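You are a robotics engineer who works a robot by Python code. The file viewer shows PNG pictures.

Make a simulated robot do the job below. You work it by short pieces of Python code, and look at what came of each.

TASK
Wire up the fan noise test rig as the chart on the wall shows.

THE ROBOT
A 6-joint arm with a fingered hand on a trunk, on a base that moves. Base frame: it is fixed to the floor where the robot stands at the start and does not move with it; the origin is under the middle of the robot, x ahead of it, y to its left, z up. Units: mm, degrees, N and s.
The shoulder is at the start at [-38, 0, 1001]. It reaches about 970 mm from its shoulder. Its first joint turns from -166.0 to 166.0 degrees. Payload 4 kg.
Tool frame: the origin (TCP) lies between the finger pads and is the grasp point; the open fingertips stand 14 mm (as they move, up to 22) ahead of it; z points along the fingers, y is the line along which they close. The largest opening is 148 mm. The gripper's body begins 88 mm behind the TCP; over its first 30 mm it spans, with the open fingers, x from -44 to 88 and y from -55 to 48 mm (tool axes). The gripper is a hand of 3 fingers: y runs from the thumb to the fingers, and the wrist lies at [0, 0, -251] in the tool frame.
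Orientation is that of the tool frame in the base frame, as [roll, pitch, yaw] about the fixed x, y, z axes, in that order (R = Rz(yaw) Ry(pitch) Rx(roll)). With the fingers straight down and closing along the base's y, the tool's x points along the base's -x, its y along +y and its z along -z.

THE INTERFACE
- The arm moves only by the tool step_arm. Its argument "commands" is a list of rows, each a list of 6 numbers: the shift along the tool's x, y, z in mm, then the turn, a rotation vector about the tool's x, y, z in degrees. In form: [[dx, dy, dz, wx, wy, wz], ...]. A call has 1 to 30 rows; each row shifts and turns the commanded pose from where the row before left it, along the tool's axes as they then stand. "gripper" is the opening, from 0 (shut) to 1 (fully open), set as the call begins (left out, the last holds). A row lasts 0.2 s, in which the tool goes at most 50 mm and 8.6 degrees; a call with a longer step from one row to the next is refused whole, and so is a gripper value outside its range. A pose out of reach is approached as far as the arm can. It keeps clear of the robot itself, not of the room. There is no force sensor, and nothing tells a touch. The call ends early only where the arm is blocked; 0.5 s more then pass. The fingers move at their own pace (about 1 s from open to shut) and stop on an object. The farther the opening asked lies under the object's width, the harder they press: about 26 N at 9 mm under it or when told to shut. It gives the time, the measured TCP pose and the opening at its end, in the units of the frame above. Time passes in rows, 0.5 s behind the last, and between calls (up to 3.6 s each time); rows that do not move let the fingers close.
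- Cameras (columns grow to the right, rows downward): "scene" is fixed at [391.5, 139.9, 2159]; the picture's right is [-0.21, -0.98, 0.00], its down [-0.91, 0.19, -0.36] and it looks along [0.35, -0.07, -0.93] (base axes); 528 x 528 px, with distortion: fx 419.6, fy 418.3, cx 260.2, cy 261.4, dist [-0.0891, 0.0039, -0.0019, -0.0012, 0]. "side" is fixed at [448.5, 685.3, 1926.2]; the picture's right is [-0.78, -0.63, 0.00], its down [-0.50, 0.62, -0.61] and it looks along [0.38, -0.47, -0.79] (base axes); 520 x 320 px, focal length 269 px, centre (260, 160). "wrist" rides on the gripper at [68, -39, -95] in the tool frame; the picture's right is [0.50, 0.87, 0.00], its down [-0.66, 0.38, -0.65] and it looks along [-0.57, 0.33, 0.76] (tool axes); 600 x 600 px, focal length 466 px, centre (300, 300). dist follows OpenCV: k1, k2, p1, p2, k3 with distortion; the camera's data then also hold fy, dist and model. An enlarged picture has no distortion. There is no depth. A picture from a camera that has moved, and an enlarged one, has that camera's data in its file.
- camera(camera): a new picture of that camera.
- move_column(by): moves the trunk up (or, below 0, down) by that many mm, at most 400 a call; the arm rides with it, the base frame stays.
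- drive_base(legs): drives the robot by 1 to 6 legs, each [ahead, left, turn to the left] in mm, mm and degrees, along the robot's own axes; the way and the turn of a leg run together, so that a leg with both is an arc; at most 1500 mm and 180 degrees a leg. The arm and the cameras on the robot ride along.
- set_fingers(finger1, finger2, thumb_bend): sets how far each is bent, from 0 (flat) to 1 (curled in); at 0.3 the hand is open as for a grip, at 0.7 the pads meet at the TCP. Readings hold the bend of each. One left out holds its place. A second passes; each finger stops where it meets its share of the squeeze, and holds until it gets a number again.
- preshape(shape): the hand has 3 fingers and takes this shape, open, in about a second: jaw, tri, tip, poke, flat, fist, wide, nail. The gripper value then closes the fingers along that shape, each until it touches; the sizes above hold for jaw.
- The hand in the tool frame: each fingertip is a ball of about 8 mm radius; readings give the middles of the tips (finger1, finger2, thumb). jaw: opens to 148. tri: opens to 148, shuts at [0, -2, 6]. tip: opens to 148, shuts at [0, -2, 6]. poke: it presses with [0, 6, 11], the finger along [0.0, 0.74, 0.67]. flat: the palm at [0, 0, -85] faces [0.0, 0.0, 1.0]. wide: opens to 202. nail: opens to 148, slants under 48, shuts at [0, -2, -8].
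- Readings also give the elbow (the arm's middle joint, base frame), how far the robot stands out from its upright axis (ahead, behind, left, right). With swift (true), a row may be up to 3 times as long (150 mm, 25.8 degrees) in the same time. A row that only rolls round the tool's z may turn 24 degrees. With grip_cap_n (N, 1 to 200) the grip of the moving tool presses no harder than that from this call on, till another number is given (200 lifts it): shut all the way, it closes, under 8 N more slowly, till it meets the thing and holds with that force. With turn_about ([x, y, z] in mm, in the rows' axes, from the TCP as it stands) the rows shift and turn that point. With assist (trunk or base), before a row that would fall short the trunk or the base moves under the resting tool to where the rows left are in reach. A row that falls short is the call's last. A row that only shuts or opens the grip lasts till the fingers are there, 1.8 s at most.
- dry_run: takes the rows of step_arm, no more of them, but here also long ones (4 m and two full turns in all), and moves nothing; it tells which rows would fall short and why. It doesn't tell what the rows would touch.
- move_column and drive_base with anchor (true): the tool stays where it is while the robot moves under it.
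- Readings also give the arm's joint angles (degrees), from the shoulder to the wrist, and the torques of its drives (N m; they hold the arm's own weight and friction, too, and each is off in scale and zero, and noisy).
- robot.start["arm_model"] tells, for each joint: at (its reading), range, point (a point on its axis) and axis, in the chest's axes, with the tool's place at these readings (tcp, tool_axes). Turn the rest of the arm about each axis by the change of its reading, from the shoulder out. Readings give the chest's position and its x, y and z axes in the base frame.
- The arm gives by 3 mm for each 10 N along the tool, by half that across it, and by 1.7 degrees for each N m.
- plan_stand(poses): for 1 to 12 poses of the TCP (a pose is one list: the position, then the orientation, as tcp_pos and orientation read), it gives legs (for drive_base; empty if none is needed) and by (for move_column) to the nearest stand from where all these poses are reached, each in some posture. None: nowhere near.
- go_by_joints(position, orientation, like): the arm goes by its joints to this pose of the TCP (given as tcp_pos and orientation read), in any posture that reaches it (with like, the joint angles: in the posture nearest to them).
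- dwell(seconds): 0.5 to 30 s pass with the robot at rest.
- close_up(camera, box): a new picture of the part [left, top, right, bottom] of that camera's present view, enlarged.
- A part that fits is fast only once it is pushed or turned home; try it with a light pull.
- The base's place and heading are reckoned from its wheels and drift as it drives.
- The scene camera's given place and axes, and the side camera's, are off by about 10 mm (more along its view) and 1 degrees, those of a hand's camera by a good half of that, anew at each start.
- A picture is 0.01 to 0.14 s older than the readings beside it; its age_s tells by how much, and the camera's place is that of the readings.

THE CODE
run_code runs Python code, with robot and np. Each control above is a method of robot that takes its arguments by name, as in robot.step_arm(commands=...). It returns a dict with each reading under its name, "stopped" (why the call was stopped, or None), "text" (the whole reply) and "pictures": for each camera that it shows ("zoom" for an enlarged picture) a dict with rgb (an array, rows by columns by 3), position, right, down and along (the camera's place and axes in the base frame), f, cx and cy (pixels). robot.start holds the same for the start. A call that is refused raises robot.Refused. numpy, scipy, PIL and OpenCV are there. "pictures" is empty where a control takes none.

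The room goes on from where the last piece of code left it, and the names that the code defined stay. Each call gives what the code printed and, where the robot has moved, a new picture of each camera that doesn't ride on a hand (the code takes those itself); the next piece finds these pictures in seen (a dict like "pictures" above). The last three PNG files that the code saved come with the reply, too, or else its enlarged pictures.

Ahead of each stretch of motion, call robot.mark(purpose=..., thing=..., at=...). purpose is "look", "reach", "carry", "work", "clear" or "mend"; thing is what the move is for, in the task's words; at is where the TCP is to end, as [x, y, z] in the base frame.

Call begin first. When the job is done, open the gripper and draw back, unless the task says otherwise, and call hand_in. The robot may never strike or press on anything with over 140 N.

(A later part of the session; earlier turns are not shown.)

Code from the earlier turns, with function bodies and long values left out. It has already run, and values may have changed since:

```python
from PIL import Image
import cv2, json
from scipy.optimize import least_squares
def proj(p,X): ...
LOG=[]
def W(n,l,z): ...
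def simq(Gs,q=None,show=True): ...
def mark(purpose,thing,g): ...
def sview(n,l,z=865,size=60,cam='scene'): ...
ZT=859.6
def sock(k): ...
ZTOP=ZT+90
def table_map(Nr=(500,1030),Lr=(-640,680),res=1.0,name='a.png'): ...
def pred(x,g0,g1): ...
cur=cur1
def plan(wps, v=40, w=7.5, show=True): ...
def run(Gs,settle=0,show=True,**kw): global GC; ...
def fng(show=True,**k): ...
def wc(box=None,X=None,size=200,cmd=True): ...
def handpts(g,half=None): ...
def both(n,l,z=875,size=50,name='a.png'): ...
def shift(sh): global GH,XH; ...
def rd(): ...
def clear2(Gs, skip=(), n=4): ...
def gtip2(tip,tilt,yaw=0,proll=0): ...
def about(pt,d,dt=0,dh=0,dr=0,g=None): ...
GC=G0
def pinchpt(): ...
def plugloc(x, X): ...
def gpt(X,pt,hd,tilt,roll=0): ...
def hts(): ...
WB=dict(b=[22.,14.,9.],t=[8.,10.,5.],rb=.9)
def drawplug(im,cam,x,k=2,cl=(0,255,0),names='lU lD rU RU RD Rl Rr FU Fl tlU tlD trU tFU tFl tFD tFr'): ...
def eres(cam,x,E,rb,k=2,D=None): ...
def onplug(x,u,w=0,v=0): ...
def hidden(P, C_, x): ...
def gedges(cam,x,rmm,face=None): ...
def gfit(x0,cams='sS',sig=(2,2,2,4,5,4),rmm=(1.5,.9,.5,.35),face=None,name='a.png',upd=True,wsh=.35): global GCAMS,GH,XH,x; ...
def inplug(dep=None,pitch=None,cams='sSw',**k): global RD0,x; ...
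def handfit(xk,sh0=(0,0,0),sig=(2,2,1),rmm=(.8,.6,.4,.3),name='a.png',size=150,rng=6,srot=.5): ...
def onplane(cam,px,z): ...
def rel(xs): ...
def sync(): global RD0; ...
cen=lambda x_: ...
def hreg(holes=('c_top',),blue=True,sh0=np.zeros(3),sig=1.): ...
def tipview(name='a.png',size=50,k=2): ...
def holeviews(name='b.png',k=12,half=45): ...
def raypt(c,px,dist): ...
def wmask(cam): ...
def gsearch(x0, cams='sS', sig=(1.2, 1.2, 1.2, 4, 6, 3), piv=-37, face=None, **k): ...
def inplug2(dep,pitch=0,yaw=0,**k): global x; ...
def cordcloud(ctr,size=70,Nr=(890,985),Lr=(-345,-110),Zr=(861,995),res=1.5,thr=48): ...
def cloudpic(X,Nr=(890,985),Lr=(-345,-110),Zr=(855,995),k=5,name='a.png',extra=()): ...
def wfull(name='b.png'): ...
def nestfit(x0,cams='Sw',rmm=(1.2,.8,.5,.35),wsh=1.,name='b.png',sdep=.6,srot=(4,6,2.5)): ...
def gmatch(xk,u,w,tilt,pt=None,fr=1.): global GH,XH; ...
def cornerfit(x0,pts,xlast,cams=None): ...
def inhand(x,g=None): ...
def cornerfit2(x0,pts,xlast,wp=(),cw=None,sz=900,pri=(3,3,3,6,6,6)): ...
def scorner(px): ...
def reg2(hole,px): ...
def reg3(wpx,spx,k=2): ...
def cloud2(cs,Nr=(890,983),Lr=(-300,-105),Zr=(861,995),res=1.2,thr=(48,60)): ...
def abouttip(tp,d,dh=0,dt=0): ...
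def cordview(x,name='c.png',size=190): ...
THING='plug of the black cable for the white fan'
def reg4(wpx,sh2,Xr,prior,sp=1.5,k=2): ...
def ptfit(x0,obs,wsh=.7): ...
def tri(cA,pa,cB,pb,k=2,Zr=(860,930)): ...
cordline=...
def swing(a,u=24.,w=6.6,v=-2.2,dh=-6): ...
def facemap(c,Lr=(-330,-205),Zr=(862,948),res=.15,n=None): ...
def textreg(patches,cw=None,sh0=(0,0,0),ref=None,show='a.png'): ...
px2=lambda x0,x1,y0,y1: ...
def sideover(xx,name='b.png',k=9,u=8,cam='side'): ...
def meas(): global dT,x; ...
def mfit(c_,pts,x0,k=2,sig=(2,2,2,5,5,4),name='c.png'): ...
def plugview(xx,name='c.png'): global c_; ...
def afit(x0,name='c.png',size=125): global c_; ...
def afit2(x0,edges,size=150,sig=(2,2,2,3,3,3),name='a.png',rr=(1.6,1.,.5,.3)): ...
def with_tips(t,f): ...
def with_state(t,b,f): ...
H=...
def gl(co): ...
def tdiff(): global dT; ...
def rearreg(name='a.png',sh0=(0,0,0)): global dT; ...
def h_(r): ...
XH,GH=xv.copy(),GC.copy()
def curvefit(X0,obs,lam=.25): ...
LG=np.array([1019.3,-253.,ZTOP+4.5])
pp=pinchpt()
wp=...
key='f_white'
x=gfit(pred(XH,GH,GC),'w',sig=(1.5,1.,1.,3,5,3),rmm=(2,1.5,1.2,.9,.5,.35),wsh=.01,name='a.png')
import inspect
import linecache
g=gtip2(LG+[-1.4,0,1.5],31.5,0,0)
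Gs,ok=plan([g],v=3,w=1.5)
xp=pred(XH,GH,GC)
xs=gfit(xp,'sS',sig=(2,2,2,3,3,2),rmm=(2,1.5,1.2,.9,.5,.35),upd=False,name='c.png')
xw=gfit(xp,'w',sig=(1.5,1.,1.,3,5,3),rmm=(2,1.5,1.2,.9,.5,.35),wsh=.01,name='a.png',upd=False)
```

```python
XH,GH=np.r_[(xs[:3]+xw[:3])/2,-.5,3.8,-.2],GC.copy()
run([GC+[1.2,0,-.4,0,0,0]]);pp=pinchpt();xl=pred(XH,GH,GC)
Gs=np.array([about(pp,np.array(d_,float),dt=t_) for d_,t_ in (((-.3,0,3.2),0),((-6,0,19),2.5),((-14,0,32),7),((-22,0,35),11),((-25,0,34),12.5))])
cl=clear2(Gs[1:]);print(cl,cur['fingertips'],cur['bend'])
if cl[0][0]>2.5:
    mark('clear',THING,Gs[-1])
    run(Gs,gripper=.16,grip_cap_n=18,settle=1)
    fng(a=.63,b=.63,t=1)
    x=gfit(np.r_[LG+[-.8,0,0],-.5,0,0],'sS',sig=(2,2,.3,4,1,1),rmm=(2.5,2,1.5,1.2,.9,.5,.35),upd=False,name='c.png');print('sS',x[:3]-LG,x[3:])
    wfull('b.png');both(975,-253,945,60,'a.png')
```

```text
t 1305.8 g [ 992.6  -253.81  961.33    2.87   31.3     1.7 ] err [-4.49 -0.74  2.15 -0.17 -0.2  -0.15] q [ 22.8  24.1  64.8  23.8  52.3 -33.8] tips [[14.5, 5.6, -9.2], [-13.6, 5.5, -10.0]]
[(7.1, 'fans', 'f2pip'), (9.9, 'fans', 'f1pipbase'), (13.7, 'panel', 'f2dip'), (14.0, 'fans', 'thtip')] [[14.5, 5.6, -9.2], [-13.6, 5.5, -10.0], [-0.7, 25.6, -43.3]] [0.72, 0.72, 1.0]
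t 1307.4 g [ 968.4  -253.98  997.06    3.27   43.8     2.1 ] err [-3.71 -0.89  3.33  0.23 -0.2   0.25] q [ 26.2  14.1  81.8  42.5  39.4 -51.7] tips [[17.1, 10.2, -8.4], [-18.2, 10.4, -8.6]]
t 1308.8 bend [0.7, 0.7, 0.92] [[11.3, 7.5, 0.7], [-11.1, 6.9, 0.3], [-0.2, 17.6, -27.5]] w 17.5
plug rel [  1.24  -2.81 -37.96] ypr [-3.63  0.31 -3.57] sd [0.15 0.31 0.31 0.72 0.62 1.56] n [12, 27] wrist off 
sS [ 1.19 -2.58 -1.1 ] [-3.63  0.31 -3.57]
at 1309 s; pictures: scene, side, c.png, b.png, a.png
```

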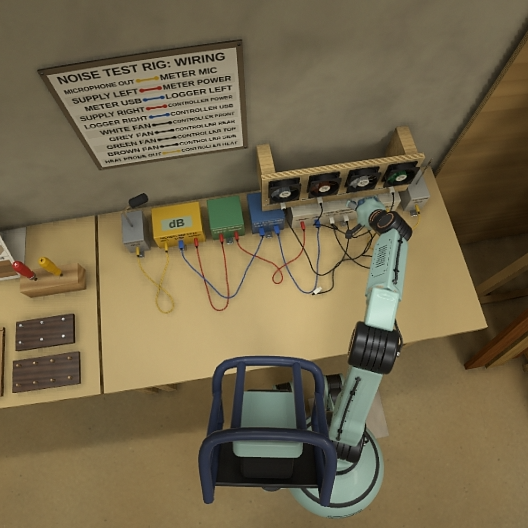

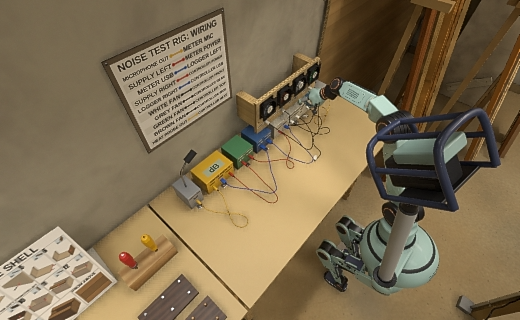

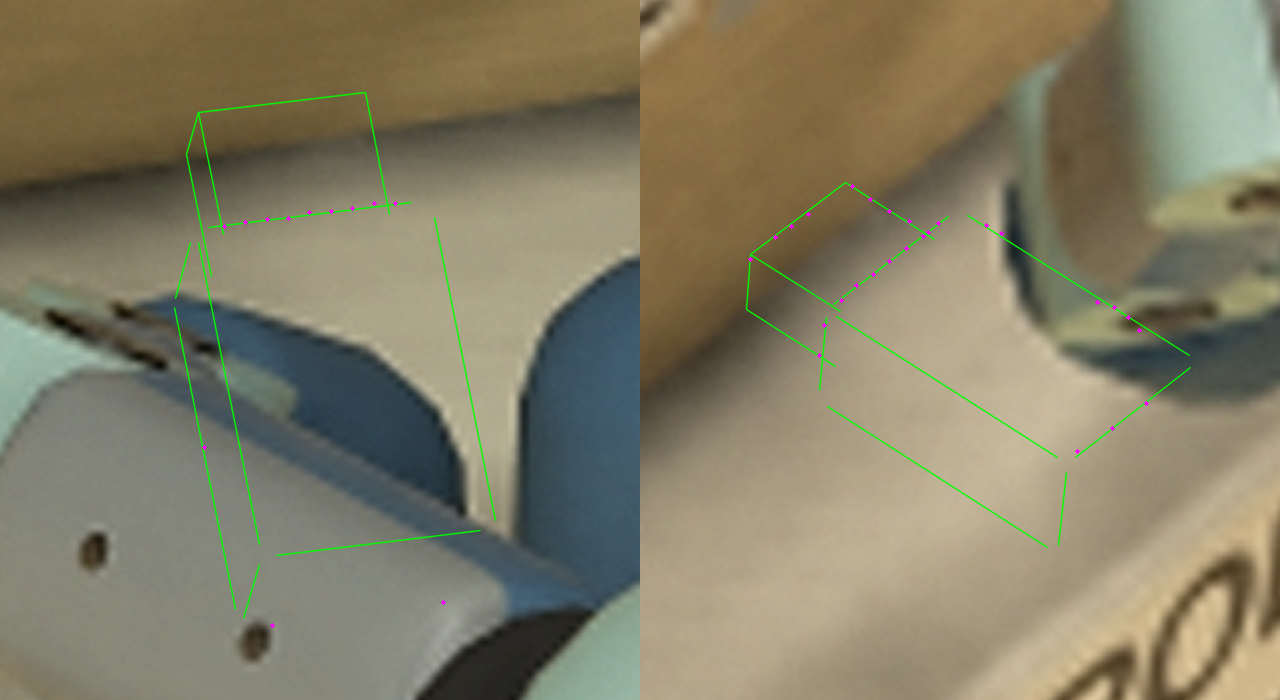

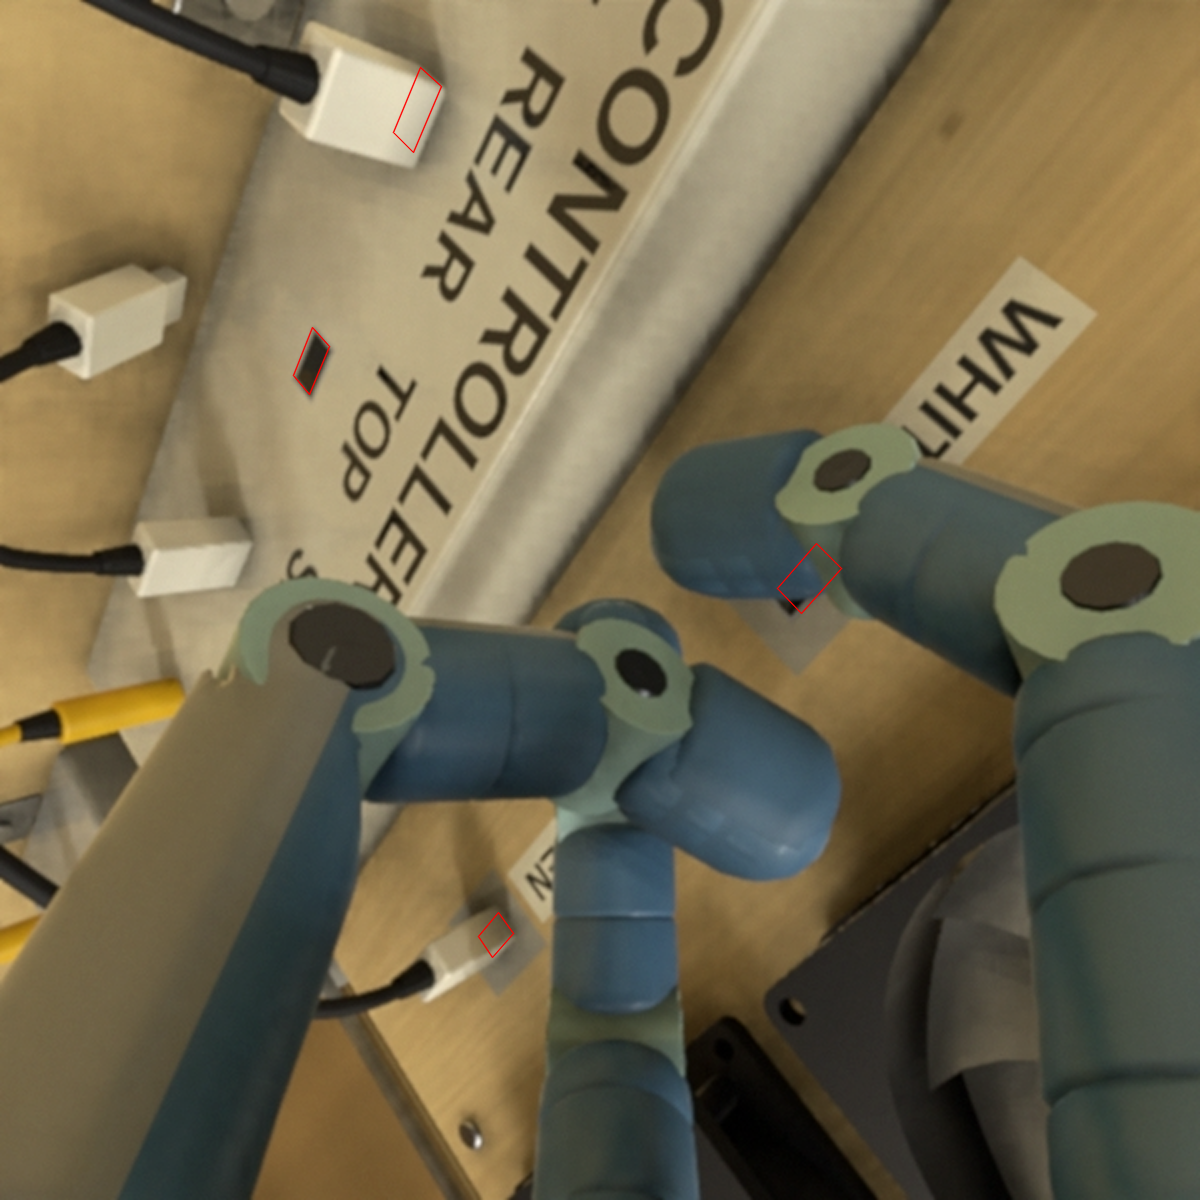

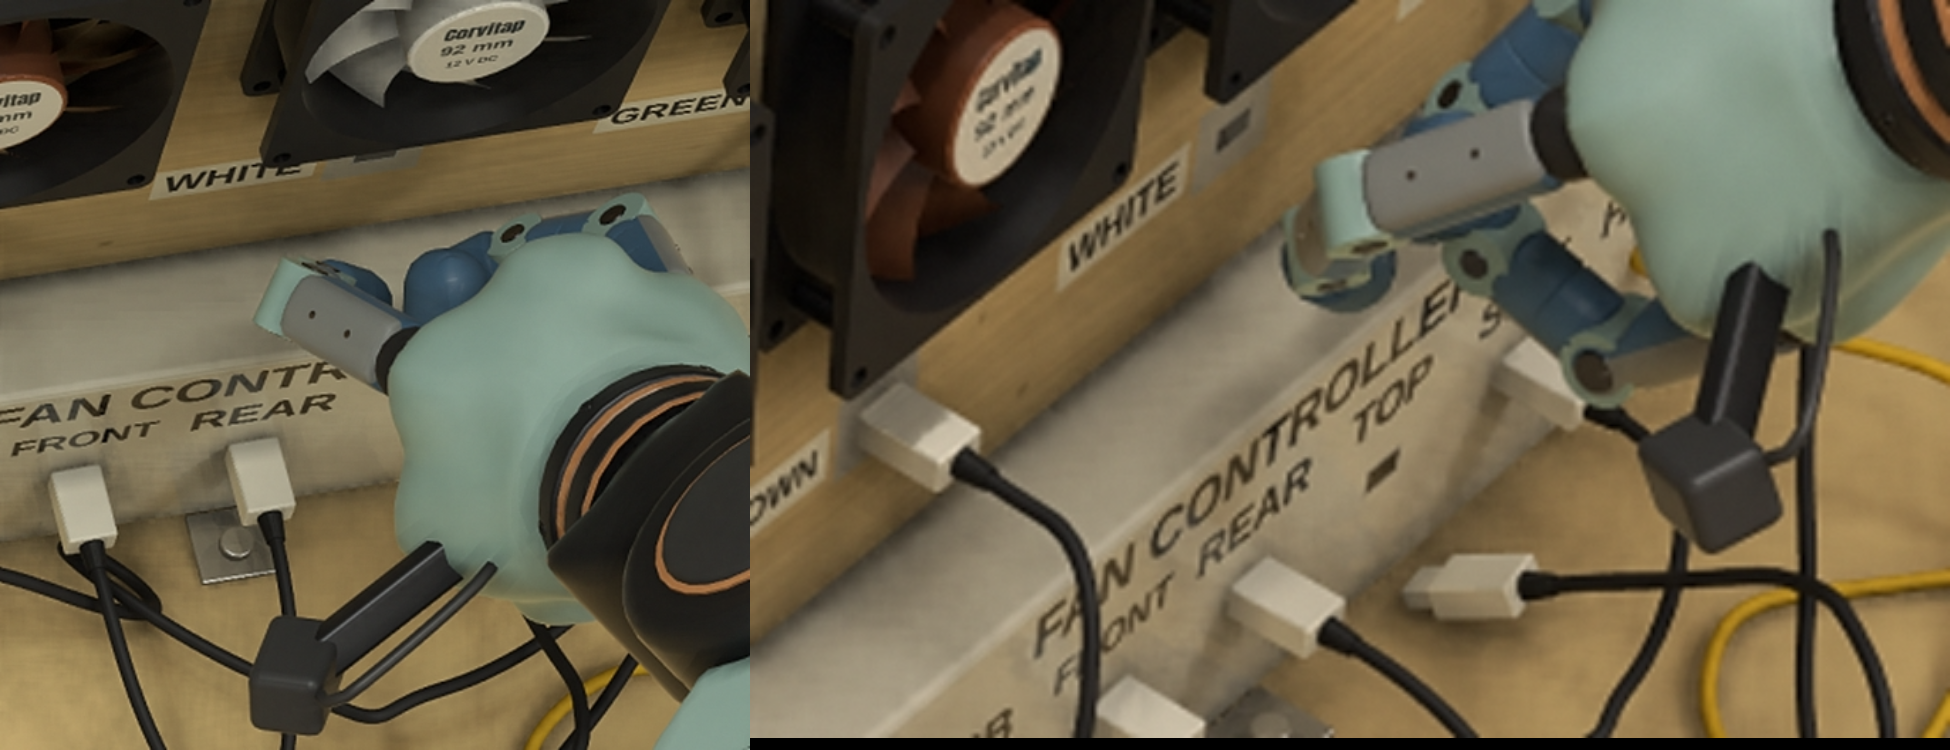

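```python
print(type(LOG[-1]),[k for k in LOG[-1]][:30] if isinstance(LOG[-1],dict) else LOG[-1])
n=0
for i in range(1,len(LOG)):
    a,b=LOG[i-1],LOG[i]
    try:
        if a['bend'][2]>.9 and b['bend'][2]<a['bend'][2]-.03:
            print(i,'dt',round(b['time']-a['time'],1),a['bend'],a['fingertips'][0],a['fingertips'][2],a['width'],'->',b['bend'],b['fingertips'][0],b['fingertips'][2],b['width'])
    except Exception as e: n+=1
print(n)
print(cur['bend'],cur['fingertips'])
table_map((620,1030),(-480,0),.4,'c.png');both(900,-280,880,70,'a.png')
```

```text
<class 'dict'> ['stopped', 'text', 'time', 'tcp_pos', 'orientation', 'width', 'shape', 'bend', 'fingertips', 'joint angles', 'joint torques', 'elbow', 'trunk travel left (down, up)', 'robot x, y, heading', 'stands out', 'chest position', 'chest axes']
39 dt 0.9 [0.69, 0.69, 1.0] [6.9, 3.2, 8.2] [0.4, 27.2, -42.3] 41.4 -> [0.31, 0.31, 0.34] [69.2, 40.1, 7.0] [0.3, -75.6, 7.6] 137.2
198 dt 1.3 [0.71, 0.71, 1.0] [10.0, -6.1, 6.0] [-0.4, 28.2, -39.2] 41.8 -> [0.56, 0.56, 0.6] [29.1, 16.9, 6.7] [0.0, -12.7, -5.4] 27.9
338 dt 0.8 [0.66, 0.67, 1.0] [13.5, 7.2, 5.9] [-0.4, 27.5, -37.8] 35.6 -> [0.62, 0.62, 0.51] [25.9, 14.2, -6.8] [0.2, -29.0, -8.6] 46.8
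461 dt 1.4 [0.73, 0.72, 1.0] [12.0, 0.5, -8.9] [0.5, 27.6, -40.8] 29.2 -> [0.69, 0.69, 0.58] [17.5, 8.7, -8.6] [-0.2, -18.4, -8.9] 21.6
517 dt 1.5 [0.66, 0.64, 1.0] [11.9, 6.8, 7.4] [-0.5, 27.3, -37.7] 37.1 -> [0.69, 0.69, 0.58] [16.7, 9.4, -8.5] [0.5, -17.7, -7.8] 21.8
530 dt 1.4 [0.72, 0.72, 1.0] [13.7, 5.2, -10.0] [0.2, 27.9, -40.2] 26.2 -> [0.69, 0.69, 0.57] [16.7, 9.7, -8.5] [0.2, -18.8, -9.5] 23.2
543 dt 3.0 [0.63, 0.63, 1.0] [18.0, 9.9, 5.2] [0.2, 29.1, -38.3] 35.7 -> [0.7, 0.7, 0.57] [16.7, 9.9, -8.9] [0.1, -19.6, -7.6] 22.5
558 dt 1.4 [0.72, 0.73, 1.0] [14.1, 4.8, -8.8] [0.2, 28.3, -42.4] 26.8 -> [0.69, 0.69, 0.57] [16.7, 10.0, -7.6] [-0.5, -19.0, -9.0] 22.9
580 dt 3.4 [0.63, 0.63, 1.0] [18.3, 10.3, 6.1] [-0.3, 27.9, -38.6] 36.1 -> [0.7, 0.7, 0.57] [15.9, 9.1, -7.1] [-1.0, -18.6, -8.0] 21.6
591 dt 1.6 [0.71, 0.73, 1.0] [15.6, 4.8, -7.7] [-0.1, 27.0, -44.0] 29.0 -> [0.69, 0.69, 0.57] [16.9, 9.6, -7.8] [0.3, -20.1, -7.9] 23.8
605 dt 3.5 [0.63, 0.63, 1.0] [18.0, 9.5, 5.6] [0.2, 28.5, -38.8] 37.0 -> [0.69, 0.69, 0.58] [16.8, 9.8, -9.3] [-0.4, -19.1, -7.4] 23.0
613 dt 1.5 [0.72, 0.73, 1.0] [14.3, 4.7, -9.1] [0.6, 26.8, -43.4] 27.8 -> [0.69, 0.69, 0.57] [17.2, 10.1, -9.0] [0.4, -19.0, -9.2] 23.4
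631 dt 3.5 [0.63, 0.63, 1.0] [17.7, 10.0, 5.8] [0.3, 28.7, -37.5] 36.5 -> [0.69, 0.7, 0.57] [16.8, 9.5, -7.7] [-0.9, -18.8, -8.3] 22.0
642 dt 1.6 [0.71, 0.73, 1.0] [15.1, 6.3, -9.2] [0.0, 28.1, -41.5] 27.4 -> [0.69, 0.69, 0.57] [18.4, 10.4, -7.9] [0.1, -19.1, -9.8] 23.3
658 dt 3.7 [0.63, 0.63, 1.0] [18.3, 9.9, 6.8] [-0.2, 29.3, -37.5] 36.6 -> [0.69, 0.7, 0.57] [17.9, 9.2, -7.9] [-0.8, -18.7, -7.8] 21.7
668 dt 2.5 [0.72, 0.72, 1.0] [13.9, 6.6, -8.0] [0.6, 26.5, -44.0] 28.4 -> [0.69, 0.69, 0.57] [16.8, 10.7, -8.8] [0.3, -20.0, -8.3] 25.2
678 dt 1.4 [0.63, 0.63, 0.99] [17.5, 9.8, 5.9] [0.6, 28.1, -38.1] 35.7 -> [0.7, 0.7, 0.57] [15.8, 8.5, -10.1] [-0.1, -18.0, -10.1] 25.3
694 dt 2.9 [0.72, 0.73, 1.0] [14.2, 5.6, -11.5] [-0.2, 28.1, -42.2] 25.6 -> [0.69, 0.69, 0.57] [15.8, 10.1, -7.8] [0.5, -20.3, -8.7] 24.1
704 dt 2.2 [0.63, 0.63, 1.0] [17.4, 11.0, 6.1] [0.2, 27.7, -37.5] 36.2 -> [0.36, 0.36, 0.37] [61.0, 34.6, 5.4] [-0.3, -71.5, 6.3] 122.1
716 dt 1.5 [0.71, 0.73, 1.0] [14.6, 6.2, -8.1] [-0.2, 27.3, -43.2] 29.1 -> [0.69, 0.69, 0.57] [16.9, 10.0, -8.3] [-0.4, -18.0, -8.1] 22.7
724 dt 2.6 [0.4, 0.5, 1.0] [54.5, 32.3, 5.6] [-0.5, 28.0, -38.2] 56.1 -> [0.69, 0.7, 0.57] [17.0, 10.2, -7.8] [0.1, -19.5, -8.0] 22.1
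729 dt 1.6 [0.69, 0.7, 1.0] [15.6, 9.4, -5.3] [0.7, 26.4, -43.9] 29.1 -> [0.69, 0.69, 0.57] [16.6, 9.6, -8.4] [-0.4, -18.9, -9.2] 22.9
743 dt 1.6 [0.72, 0.73, 1.0] [15.1, 6.3, -8.7] [-0.3, 26.6, -43.3] 27.7 -> [0.69, 0.69, 0.57] [17.0, 10.3, -8.2] [0.4, -18.9, -7.8] 23.6
751 dt 2.3 [0.4, 0.5, 1.0] [54.9, 31.5, 5.9] [-0.5, 28.3, -38.4] 55.8 -> [0.69, 0.7, 0.57] [17.4, 10.0, -8.4] [-0.5, -18.7, -7.7] 21.1
763 dt 1.8 [0.71, 0.72, 1.0] [14.3, 4.5, -4.9] [0.0, 26.0, -43.2] 31.2 -> [0.68, 0.69, 0.57] [17.8, 10.2, -8.6] [0.5, -19.0, -8.8] 23.2
771 dt 2.4 [0.4, 0.5, 1.0] [55.7, 32.1, 5.9] [-0.4, 28.9, -38.1] 55.4 -> [0.69, 0.69, 0.57] [17.3, 9.3, -8.7] [-0.3, -19.1, -8.4] 21.6
779 dt 1.6 [0.72, 0.72, 1.0] [14.5, 5.6, -9.2] [-0.7, 25.6, -43.3] 26.3 -> [0.69, 0.69, 0.57] [17.1, 10.2, -8.4] [-0.5, -18.5, -8.4] 23.6
0
[0.7, 0.7, 0.92] [[11.3, 7.5, 0.7], [-11.1, 6.9, 0.3], [-0.2, 17.6, -27.5]]
at 1309 s; pictures: c.png, a.png
```

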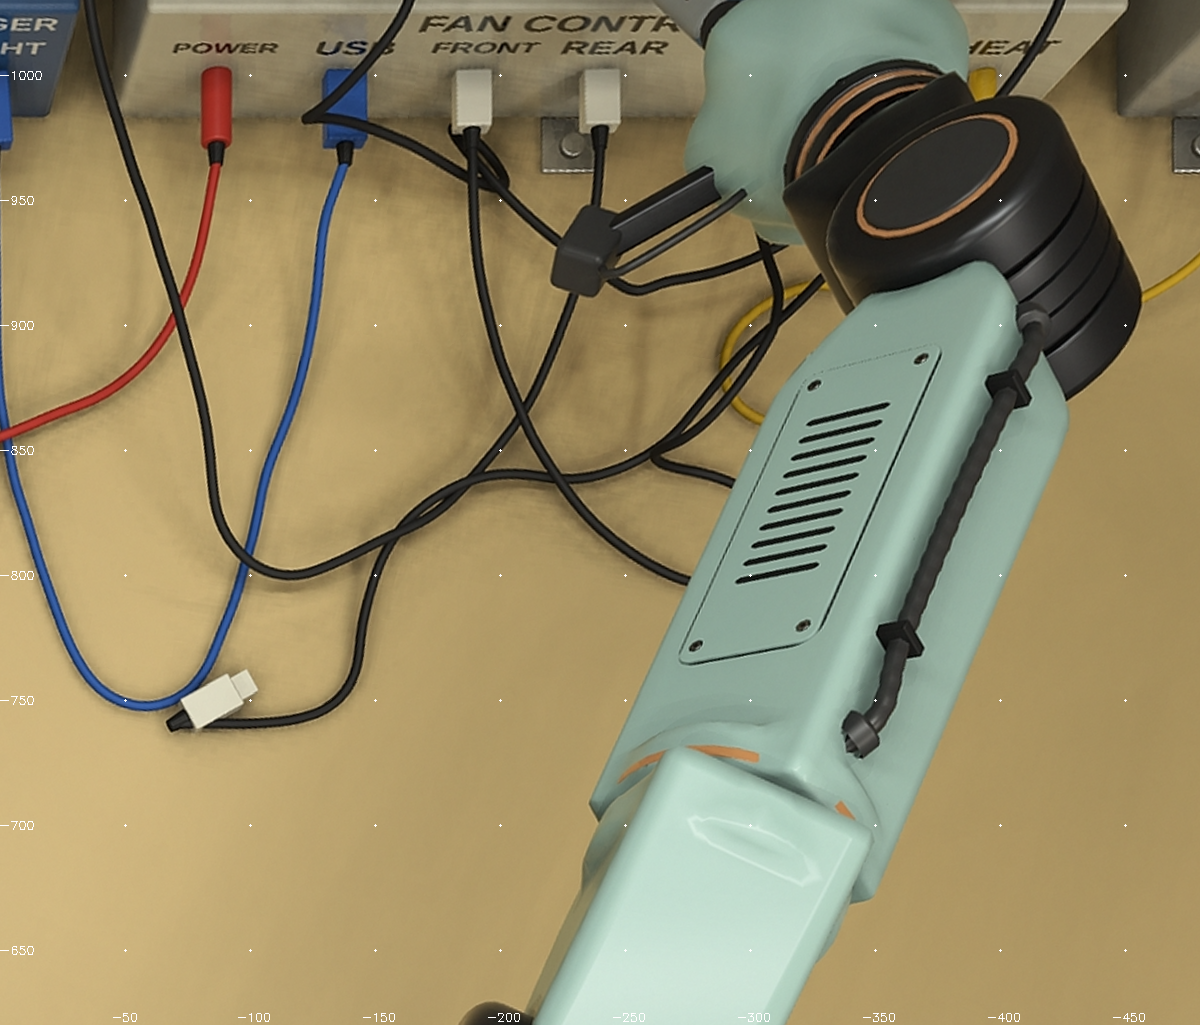

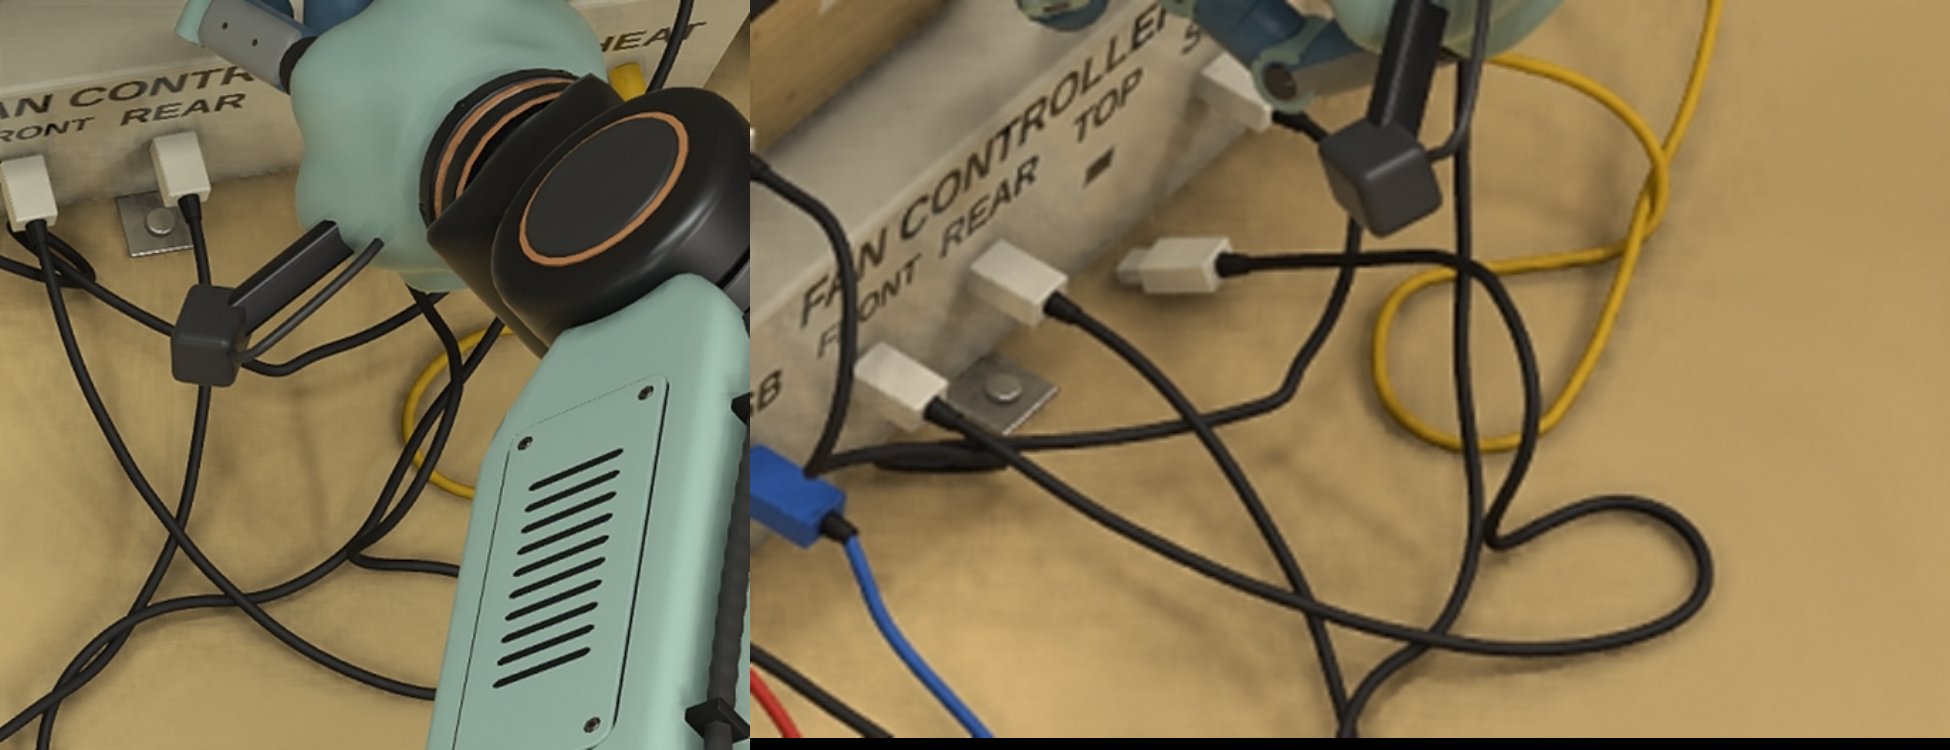

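```python
for i in (462,531,559,592,614,643,669,695,717,744,764,780): print(i,round(LOG[i]['time']-LOG[i-1]['time'],1),LOG[i]['bend'],LOG[i]['fingertips'][0])
cS=sview(950,-275,872,30,'side');cW=wc(X=W(950,-275,872),size=200)
ia=cv2.resize(cS['rgb'],None,fx=2,fy=2,interpolation=cv2.INTER_CUBIC);ib=cv2.resize(cW['rgb'],None,fx=2,fy=2,interpolation=cv2.INTER_CUBIC)
Image.fromarray(ia).save('a.png');Image.fromarray(ib).save('b.png');print(ia.shape,ib.shape)
```

```text
462 1.1 [0.69, 0.69, 0.98] [17.5, 9.8, -8.0]
531 1.3 [0.7, 0.71, 0.93] [11.8, 6.6, -0.8]
559 1.3 [0.68, 0.69, 0.93] [12.9, 8.5, 1.2]
592 1.3 [0.7, 0.7, 0.93] [12.1, 6.4, -0.8]
614 1.3 [0.7, 0.7, 0.93] [11.4, 6.2, -1.2]
643 1.3 [0.7, 0.7, 0.93] [12.2, 7.1, -0.5]
669 1.3 [0.7, 0.7, 0.94] [11.3, 7.7, -0.2]
695 1.3 [0.7, 0.7, 0.93] [12.2, 6.9, 0.3]
717 1.3 [0.7, 0.7, 0.93] [12.6, 6.3, -0.9]
744 1.3 [0.7, 0.7, 0.94] [11.5, 6.6, -0.8]
764 1.3 [0.7, 0.7, 0.94] [11.9, 6.6, 0.1]
780 1.4 [0.7, 0.7, 0.92] [11.3, 7.5, 0.7]
(640, 1040, 3) (1200, 1200, 3)
at 1309 s; pictures: a.png, b.png
```

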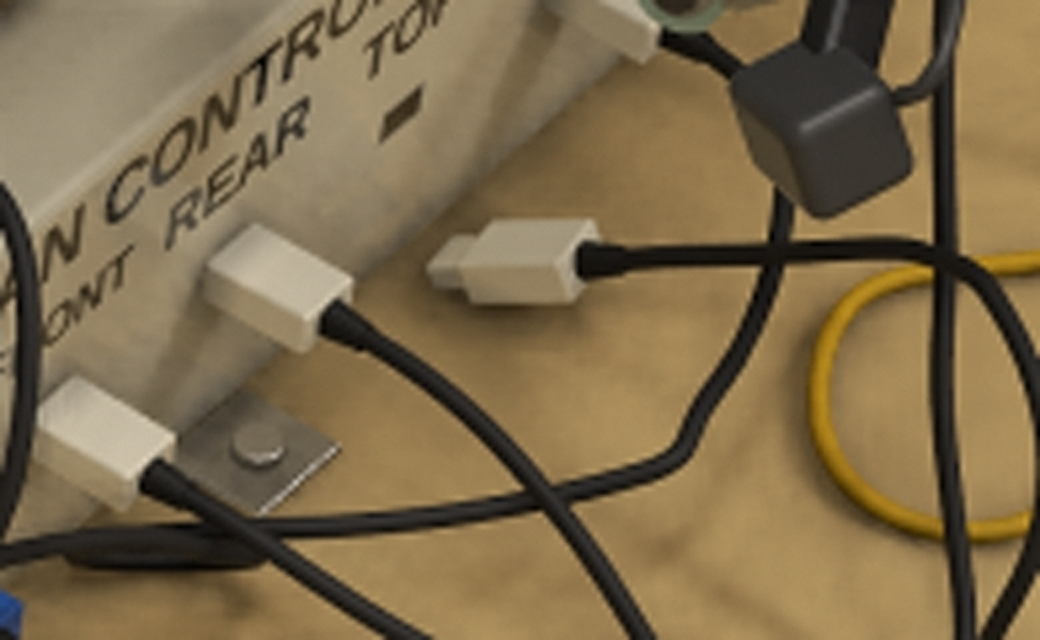

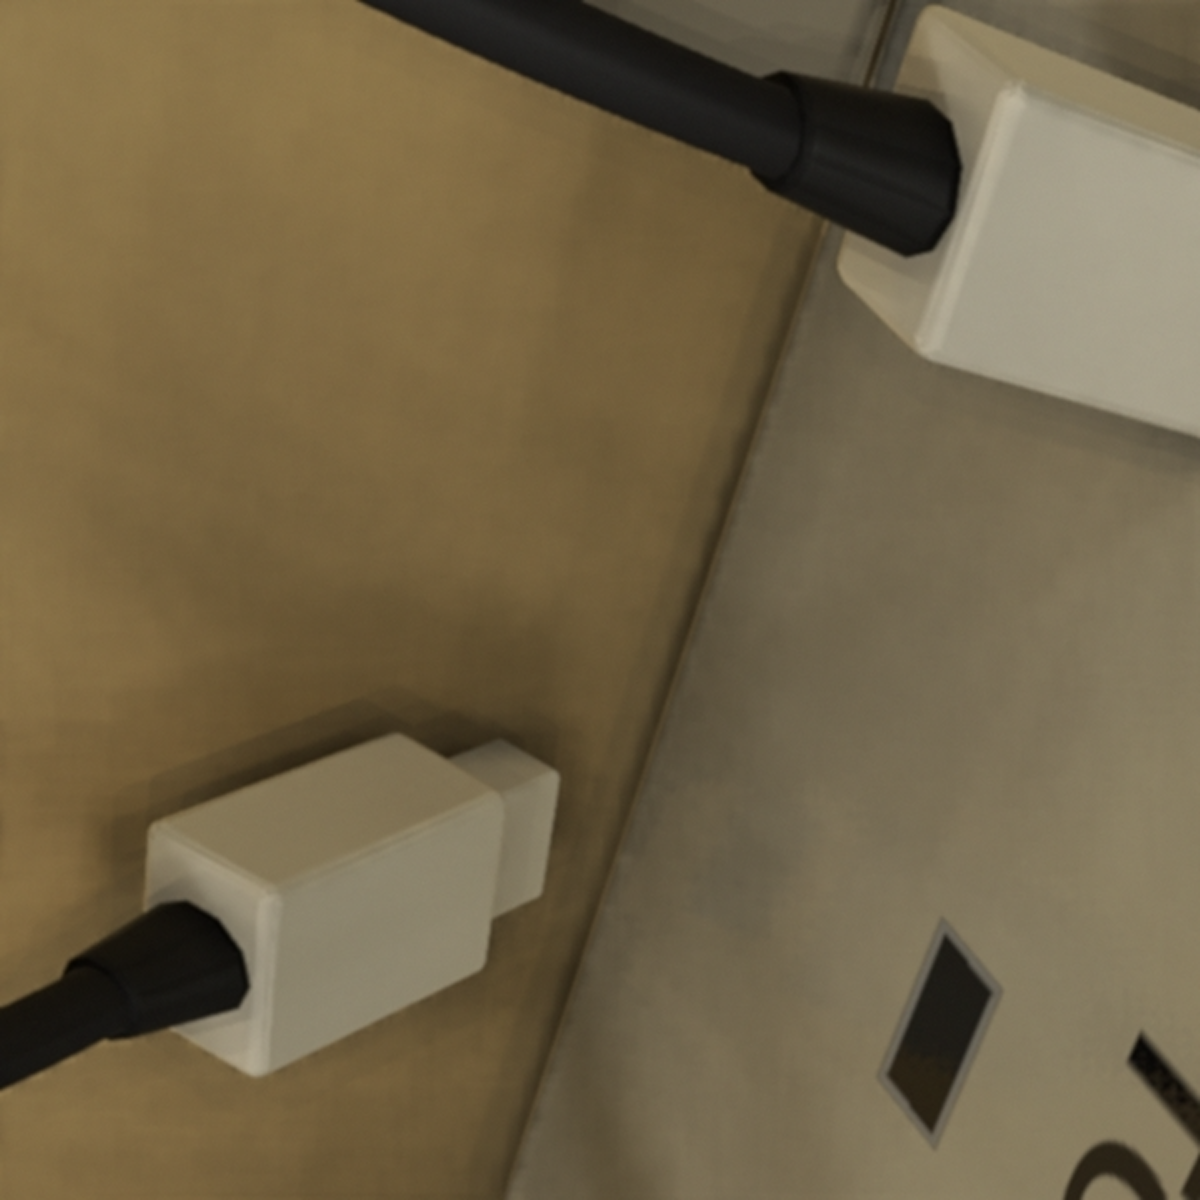

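```python
pw=[((0,7,4.5),(272,893)),((0,-7,4.5),(258,1078)),((0,7,-4.5),(152,824)),((22,7,4.5),(503,795)),((22,-7,4.5),(486,967)),((22,7,-4.5),(398,731)),((30,4.8,2.5),(560,772)),((30,-4.8,2.5),(542,893)),((30,4.8,-2.5),(500,738))]
ps=[((0,7,4.5),(556,266)),((0,-7,4.5),(592,218)),((0,7,-4.5),(566,304)),((22,7,4.5),(461,266)),((22,-7,4.5),(493,218)),((22,7,-4.5),(471,305)),((30,4.8,2.5),(427,266)),((30,4.8,-2.5),(433,288))]
xk=ptfit(np.array([972,-270,864,25,-20,0.]),[(cW,2,pw),(cS,2,ps)],wsh=1.2)
print('rear',onplug(xk,0),'boot end',onplug(xk,-9),'low',[onplug(xk,u,w,v)[2]-ZT for u,w,v in ((22,-4.5,7),(22,-4.5,-7),(30,-2.5,4.8),(30,-2.5,-4.8))])
for tl in (25,30,35,44):
    g=gmatch(xk,-4.2,3.6,tl);print(tl,g,clear2([g]),'level tilt',gtip2 and tl-xk[4])
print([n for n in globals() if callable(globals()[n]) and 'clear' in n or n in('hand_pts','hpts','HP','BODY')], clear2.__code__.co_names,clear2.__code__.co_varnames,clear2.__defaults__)
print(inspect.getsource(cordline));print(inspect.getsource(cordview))
```

```text
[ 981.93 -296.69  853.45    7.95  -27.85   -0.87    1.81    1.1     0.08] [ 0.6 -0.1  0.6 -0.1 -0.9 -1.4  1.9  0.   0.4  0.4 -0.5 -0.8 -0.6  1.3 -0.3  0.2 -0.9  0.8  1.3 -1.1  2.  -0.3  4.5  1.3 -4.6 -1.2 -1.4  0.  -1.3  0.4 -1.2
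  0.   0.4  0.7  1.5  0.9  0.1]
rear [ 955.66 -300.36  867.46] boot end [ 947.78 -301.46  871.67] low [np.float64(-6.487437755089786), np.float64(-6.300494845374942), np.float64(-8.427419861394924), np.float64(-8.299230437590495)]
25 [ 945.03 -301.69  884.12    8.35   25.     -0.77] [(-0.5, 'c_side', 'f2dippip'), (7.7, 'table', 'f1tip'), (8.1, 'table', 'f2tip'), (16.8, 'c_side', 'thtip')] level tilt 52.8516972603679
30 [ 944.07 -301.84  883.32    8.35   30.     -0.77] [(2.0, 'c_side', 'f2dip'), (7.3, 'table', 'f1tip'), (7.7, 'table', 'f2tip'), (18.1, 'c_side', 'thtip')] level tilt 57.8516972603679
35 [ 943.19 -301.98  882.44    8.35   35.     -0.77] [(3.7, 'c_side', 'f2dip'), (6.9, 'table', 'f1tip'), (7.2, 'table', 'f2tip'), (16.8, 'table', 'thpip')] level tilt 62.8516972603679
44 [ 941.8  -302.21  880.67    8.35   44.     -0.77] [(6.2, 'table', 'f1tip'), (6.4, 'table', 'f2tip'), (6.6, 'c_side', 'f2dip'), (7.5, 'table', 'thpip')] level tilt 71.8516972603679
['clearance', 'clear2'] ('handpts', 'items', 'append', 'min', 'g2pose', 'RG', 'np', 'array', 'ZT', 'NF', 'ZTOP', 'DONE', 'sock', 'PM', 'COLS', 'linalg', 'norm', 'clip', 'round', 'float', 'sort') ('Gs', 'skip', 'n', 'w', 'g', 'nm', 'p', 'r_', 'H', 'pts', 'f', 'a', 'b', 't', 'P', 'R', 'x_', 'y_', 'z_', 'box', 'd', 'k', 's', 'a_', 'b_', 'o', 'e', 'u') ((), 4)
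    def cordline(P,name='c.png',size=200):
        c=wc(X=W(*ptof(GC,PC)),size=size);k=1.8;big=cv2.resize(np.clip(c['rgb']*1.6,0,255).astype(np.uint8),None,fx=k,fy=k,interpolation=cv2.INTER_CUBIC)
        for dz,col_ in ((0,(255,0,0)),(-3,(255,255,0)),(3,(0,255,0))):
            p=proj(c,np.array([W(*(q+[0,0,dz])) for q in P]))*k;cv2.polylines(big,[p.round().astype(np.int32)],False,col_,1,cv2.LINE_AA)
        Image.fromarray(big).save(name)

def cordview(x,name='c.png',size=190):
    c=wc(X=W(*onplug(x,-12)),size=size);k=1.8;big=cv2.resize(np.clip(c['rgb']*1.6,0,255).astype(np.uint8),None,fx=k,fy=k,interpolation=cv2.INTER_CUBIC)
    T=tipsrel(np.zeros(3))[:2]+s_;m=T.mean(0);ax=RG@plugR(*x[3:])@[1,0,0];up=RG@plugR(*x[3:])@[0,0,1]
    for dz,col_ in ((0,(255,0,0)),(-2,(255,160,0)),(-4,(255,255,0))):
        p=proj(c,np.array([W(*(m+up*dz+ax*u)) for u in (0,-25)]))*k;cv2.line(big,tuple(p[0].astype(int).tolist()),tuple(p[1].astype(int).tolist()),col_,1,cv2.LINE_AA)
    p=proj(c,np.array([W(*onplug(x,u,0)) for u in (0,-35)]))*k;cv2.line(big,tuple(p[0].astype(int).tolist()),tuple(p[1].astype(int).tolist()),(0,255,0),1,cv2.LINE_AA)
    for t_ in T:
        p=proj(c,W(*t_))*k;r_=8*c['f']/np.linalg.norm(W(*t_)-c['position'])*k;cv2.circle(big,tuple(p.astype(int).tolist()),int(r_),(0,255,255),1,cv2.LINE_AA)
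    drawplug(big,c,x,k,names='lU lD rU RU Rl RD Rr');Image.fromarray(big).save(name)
at 1309 s; pictures: none, as the robot has not moved
```

```python
def lowest(x): return min(onplug(x,u,w,v)[2]-ZT for u,w,v in ((22,-4.5,7),(22,-4.5,-7),(30,-2.5,4.8),(30,-2.5,-4.8),(0,-4.5,7),(0,-4.5,-7)))
def tfit(x0,cams='Sw',rmm=(1.5,1.2,.8,.5,.35),wsh=1.2,name='b.png',srot=(6,6,6),spos=4,low=0.,size=150):
    x0=np.array(x0,float);ctr=onplug(x0,15);Cs=[]
    for ch in cams: Cs.append(wc(X=W(*ctr),size=size) if ch=='w' else sview(*ctr,14,'scene' if ch=='s' else 'side'))
    v=np.r_[x0,0,0,0];xof=lambda v,c_:v[:6]+(np.r_[v[6:],0,0,0] if 'P' in c_ else 0)
    for r_ in rmm:
        Es=[gedges(c_,xof(v,c_),r_,None) for c_ in Cs]
        def f(v):
            r=np.concatenate([eres(c_,xof(v,c_),E,WB['rb'],1)/np.hypot(.07*sc,.45) for c_,(E,sc) in zip(Cs,Es)])
            return np.r_[np.sign(r)*np.sqrt(np.log1p(r*r)),(v[:3]-x0[:3])/spos,(lowest(v[:6])-low)/.2,(v[3:6]-x0[3:])/np.array(srot),v[6:]/wsh]
        v=least_squares(f,v).x
    V=[]
    for c_,(E,sc) in zip(Cs,Es):
        k=max(1,round(15/sc));big=cv2.resize(np.clip(c_['rgb']*1.35,0,255).astype(np.uint8),None,fx=k,fy=k,interpolation=cv2.INTER_CUBIC);drawplug(big,c_,xof(v,c_),k,names='lU lD rU RU Rl FU Fl tlU tlD trU tFU tFl')
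        for nm,(pts,_) in E.items():
            for p in pts: cv2.circle(big,tuple((p*k+(k-1)/2).round().astype(int).tolist()),2,(255,0,255),-1)
        cx,cy=(proj(c_,W(*onplug(v[:6],15)))*k).astype(int);big=np.pad(big,((400,400),(400,400),(0,0)));V.append(big[cy+50:cy+750,cx+80:cx+720])
    Image.fromarray(np.hstack(V)).save(name);print('plug',v[:6].round(2),'hand shift',-v[6:].round(2));return v[:6],-v[6:]
def f(v):
    r=[]
    for c_,k,pp_ in [(cW,2,pw),(cS,2,ps)]:
        sc=c_['f']/np.linalg.norm(W(*v[:3])-c_['position'])
        for (u,vv,w),p in pp_: r.append((proj(c_,W(*(onplug(v[:6],u,w,vv)+(v[6:] if 'P' in c_ else 0))))-(np.array(p)-.5)/2)/sc/(.3 if 'P' in c_ else .6))
    return np.r_[np.concatenate(r),v[6:]/2,lowest(v[:6])/.1]
o=least_squares(f,np.r_[975,-283,863,8,-25,0,0,0,0.],loss='soft_l1');print(o.x.round(2),o.fun.round(1))
xk,sh=tfit(o.x[:6],wsh=2.)
print('rear',onplug(xk,0))
H=handpts();print({k:(np.round(v[0],1),v[1]) for k,v in H.items()} if isinstance(H,dict) else H)
for rt in (40,44):
    g=gmatch(xk,-4.2,3.6,rt+xk[4]);print(rt,g,clear2([g]))
```

```text
[ 977.35 -288.8   861.82    7.72  -28.25   -0.36    4.26   -4.62   -4.91] [ 0.7  0.1 -0.1  1.  -1.9 -1.9  2.8 -0.3  0.5  0.8 -0.5 -1.8  0.1  0.8 -0.1  0.1 -0.6 -0.   0.7 -0.9  1.3 -0.3  2.4  0.5 -2.4 -0.7 -0.5 -0.  -0.7  0.3 -0.6
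 -0.   0.2  0.4  2.1 -2.3 -2.5 -0.1]
plug [ 977.19 -288.99  862.1     6.28  -28.36   -2.98] hand shift [ 2.56 -2.9  -5.19]
rear [ 950.95 -291.88  876.35]
Traceback (most recent call last):
  File "code869", line 28, in <module>
    H=handpts();print({k:(np.round(v[0],1),v[1]) for k,v in H.items()} if isinstance(H,dict) else H)
TypeError: handpts() missing 1 required positional argument: 'g'
at 1309 s; pictures: b.png
```

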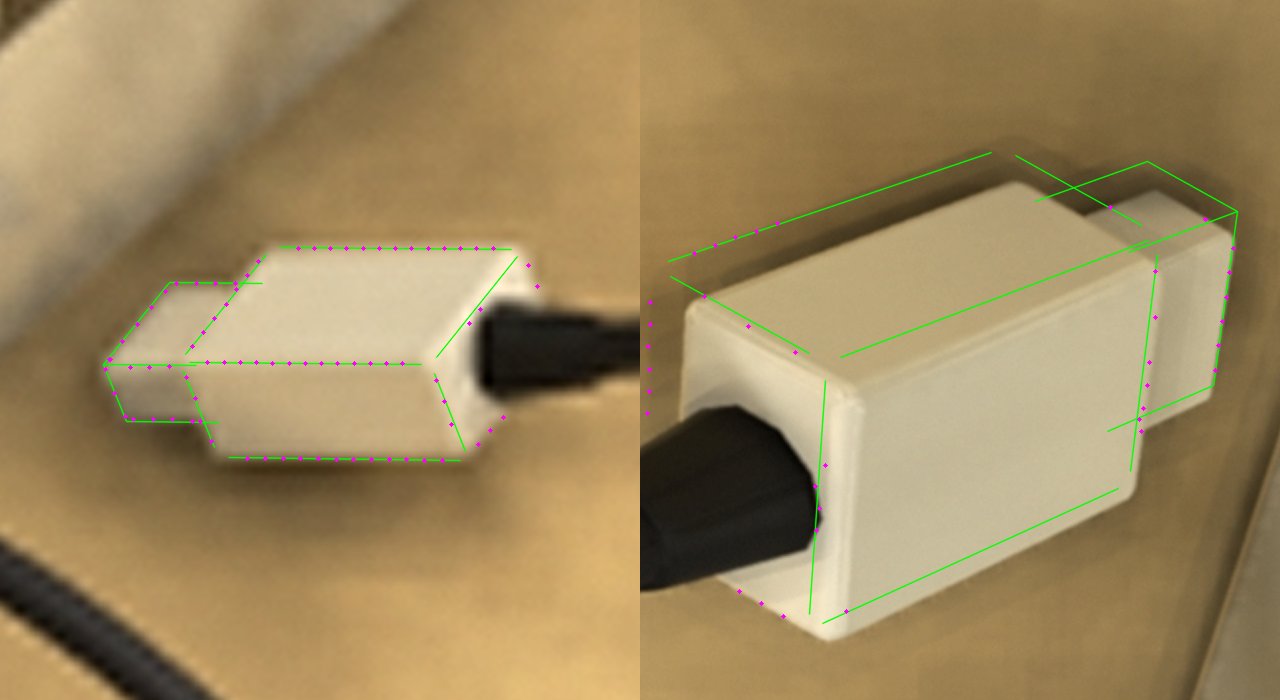

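```python
for rt in (38,42,46):
    g=gmatch(xk,-4.2,3.6,rt+xk[4]);print(rt,g,clear2([g]))
    H=handpts(g)
g=gmatch(xk,-4.2,3.6,42+xk[4]);H=handpts(g)
try:
    for k_,v_ in H.items(): print(k_,np.round(v_[0],1),v_[1],'on plug',(plugloc(xk,np.array(v_[0]))+[30,0,0]).round(1))
except Exception as e: print(H)
cS=sview(915,-295,885,36,'side');cW=wc(X=W(915,-295,890),size=330)
ia=cv2.resize(cS['rgb'],None,fx=2,fy=2,interpolation=cv2.INTER_CUBIC);ib=cv2.resize(cW['rgb'],None,fx=2,fy=2,interpolation=cv2.INTER_CUBIC)
for im_,c_ in ((ia,cS),(ib,cW)):
    for u in range(0,-70,-10):
        p=proj(c_,W(*onplug(xk,u)))*2;cv2.circle(im_,tuple(p.astype(int).tolist()),4,(255,0,0),-1)
Image.fromarray(ia).save('a.png');Image.fromarray(ib).save('b.png')
```

```text
38 [ 943.6  -292.02  894.89    7.69    9.64   -2.62] [(0.3, 'c_side', 'f2dippip'), (13.4, 'device', 'f2pip'), (15.8, 'c_rear', 'f1dippip'), (17.2, 'table', 'f1tip')]
42 [ 942.69 -292.16  894.49    7.69   13.64   -2.62] [(1.8, 'c_side', 'f2dippip'), (16.7, 'device', 'f2pip'), (16.9, 'table', 'f1tip'), (17.7, 'c_rear', 'f1dippip')]
46 [ 941.81 -292.3   894.02    7.69   17.64   -2.62] [(3.4, 'c_side', 'f2dippip'), (16.7, 'table', 'f1tip'), (18.0, 'table', 'f2tip'), (19.6, 'c_rear', 'f1dippip')]
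[('f1tip', array([ 943.88, -279.88,  885.04]), 8.5), ('f1dip', array([ 946.2 , -265.57,  899.37]), 9), ('f1pip', array([ 945.86, -246.83,  927.79]), 10.5), ('f1base', array([ 929.21, -256.92,  977.24]), 15), ('f2tip', array([ 946.5 , -304.37,  886.42]), 8.5), ('f2dip', array([ 952.57, -316.39,  901.69]), 9), ('f2pip', array([ 957.22, -331.68,  931.77]), 10.5), ('f2base', array([ 938.01, -322.07,  980.25]), 15), ('thtip', array([ 953.28, -289.56,  919.73]), 8.5), ('thdip', array([ 933.32, -292.72,  909.69]), 9), ('thpip', array([ 900.16, -296.91,  915.98]), 10.5), ('thbase', array([ 878.8 , -297.52,  965.31]), 15), ('cam', array([ 862.69, -226.67,  971.75]), 20), ('palm', array([ 909.83, -291.88,  996.59]), 46), ('flange', array([ 891.85, -290.95, 1069.4 ]), 42), ('wrist', array([ 877.23, -290.19, 1128.61]), 55)]
at 1309 s; pictures: a.png, b.png
```

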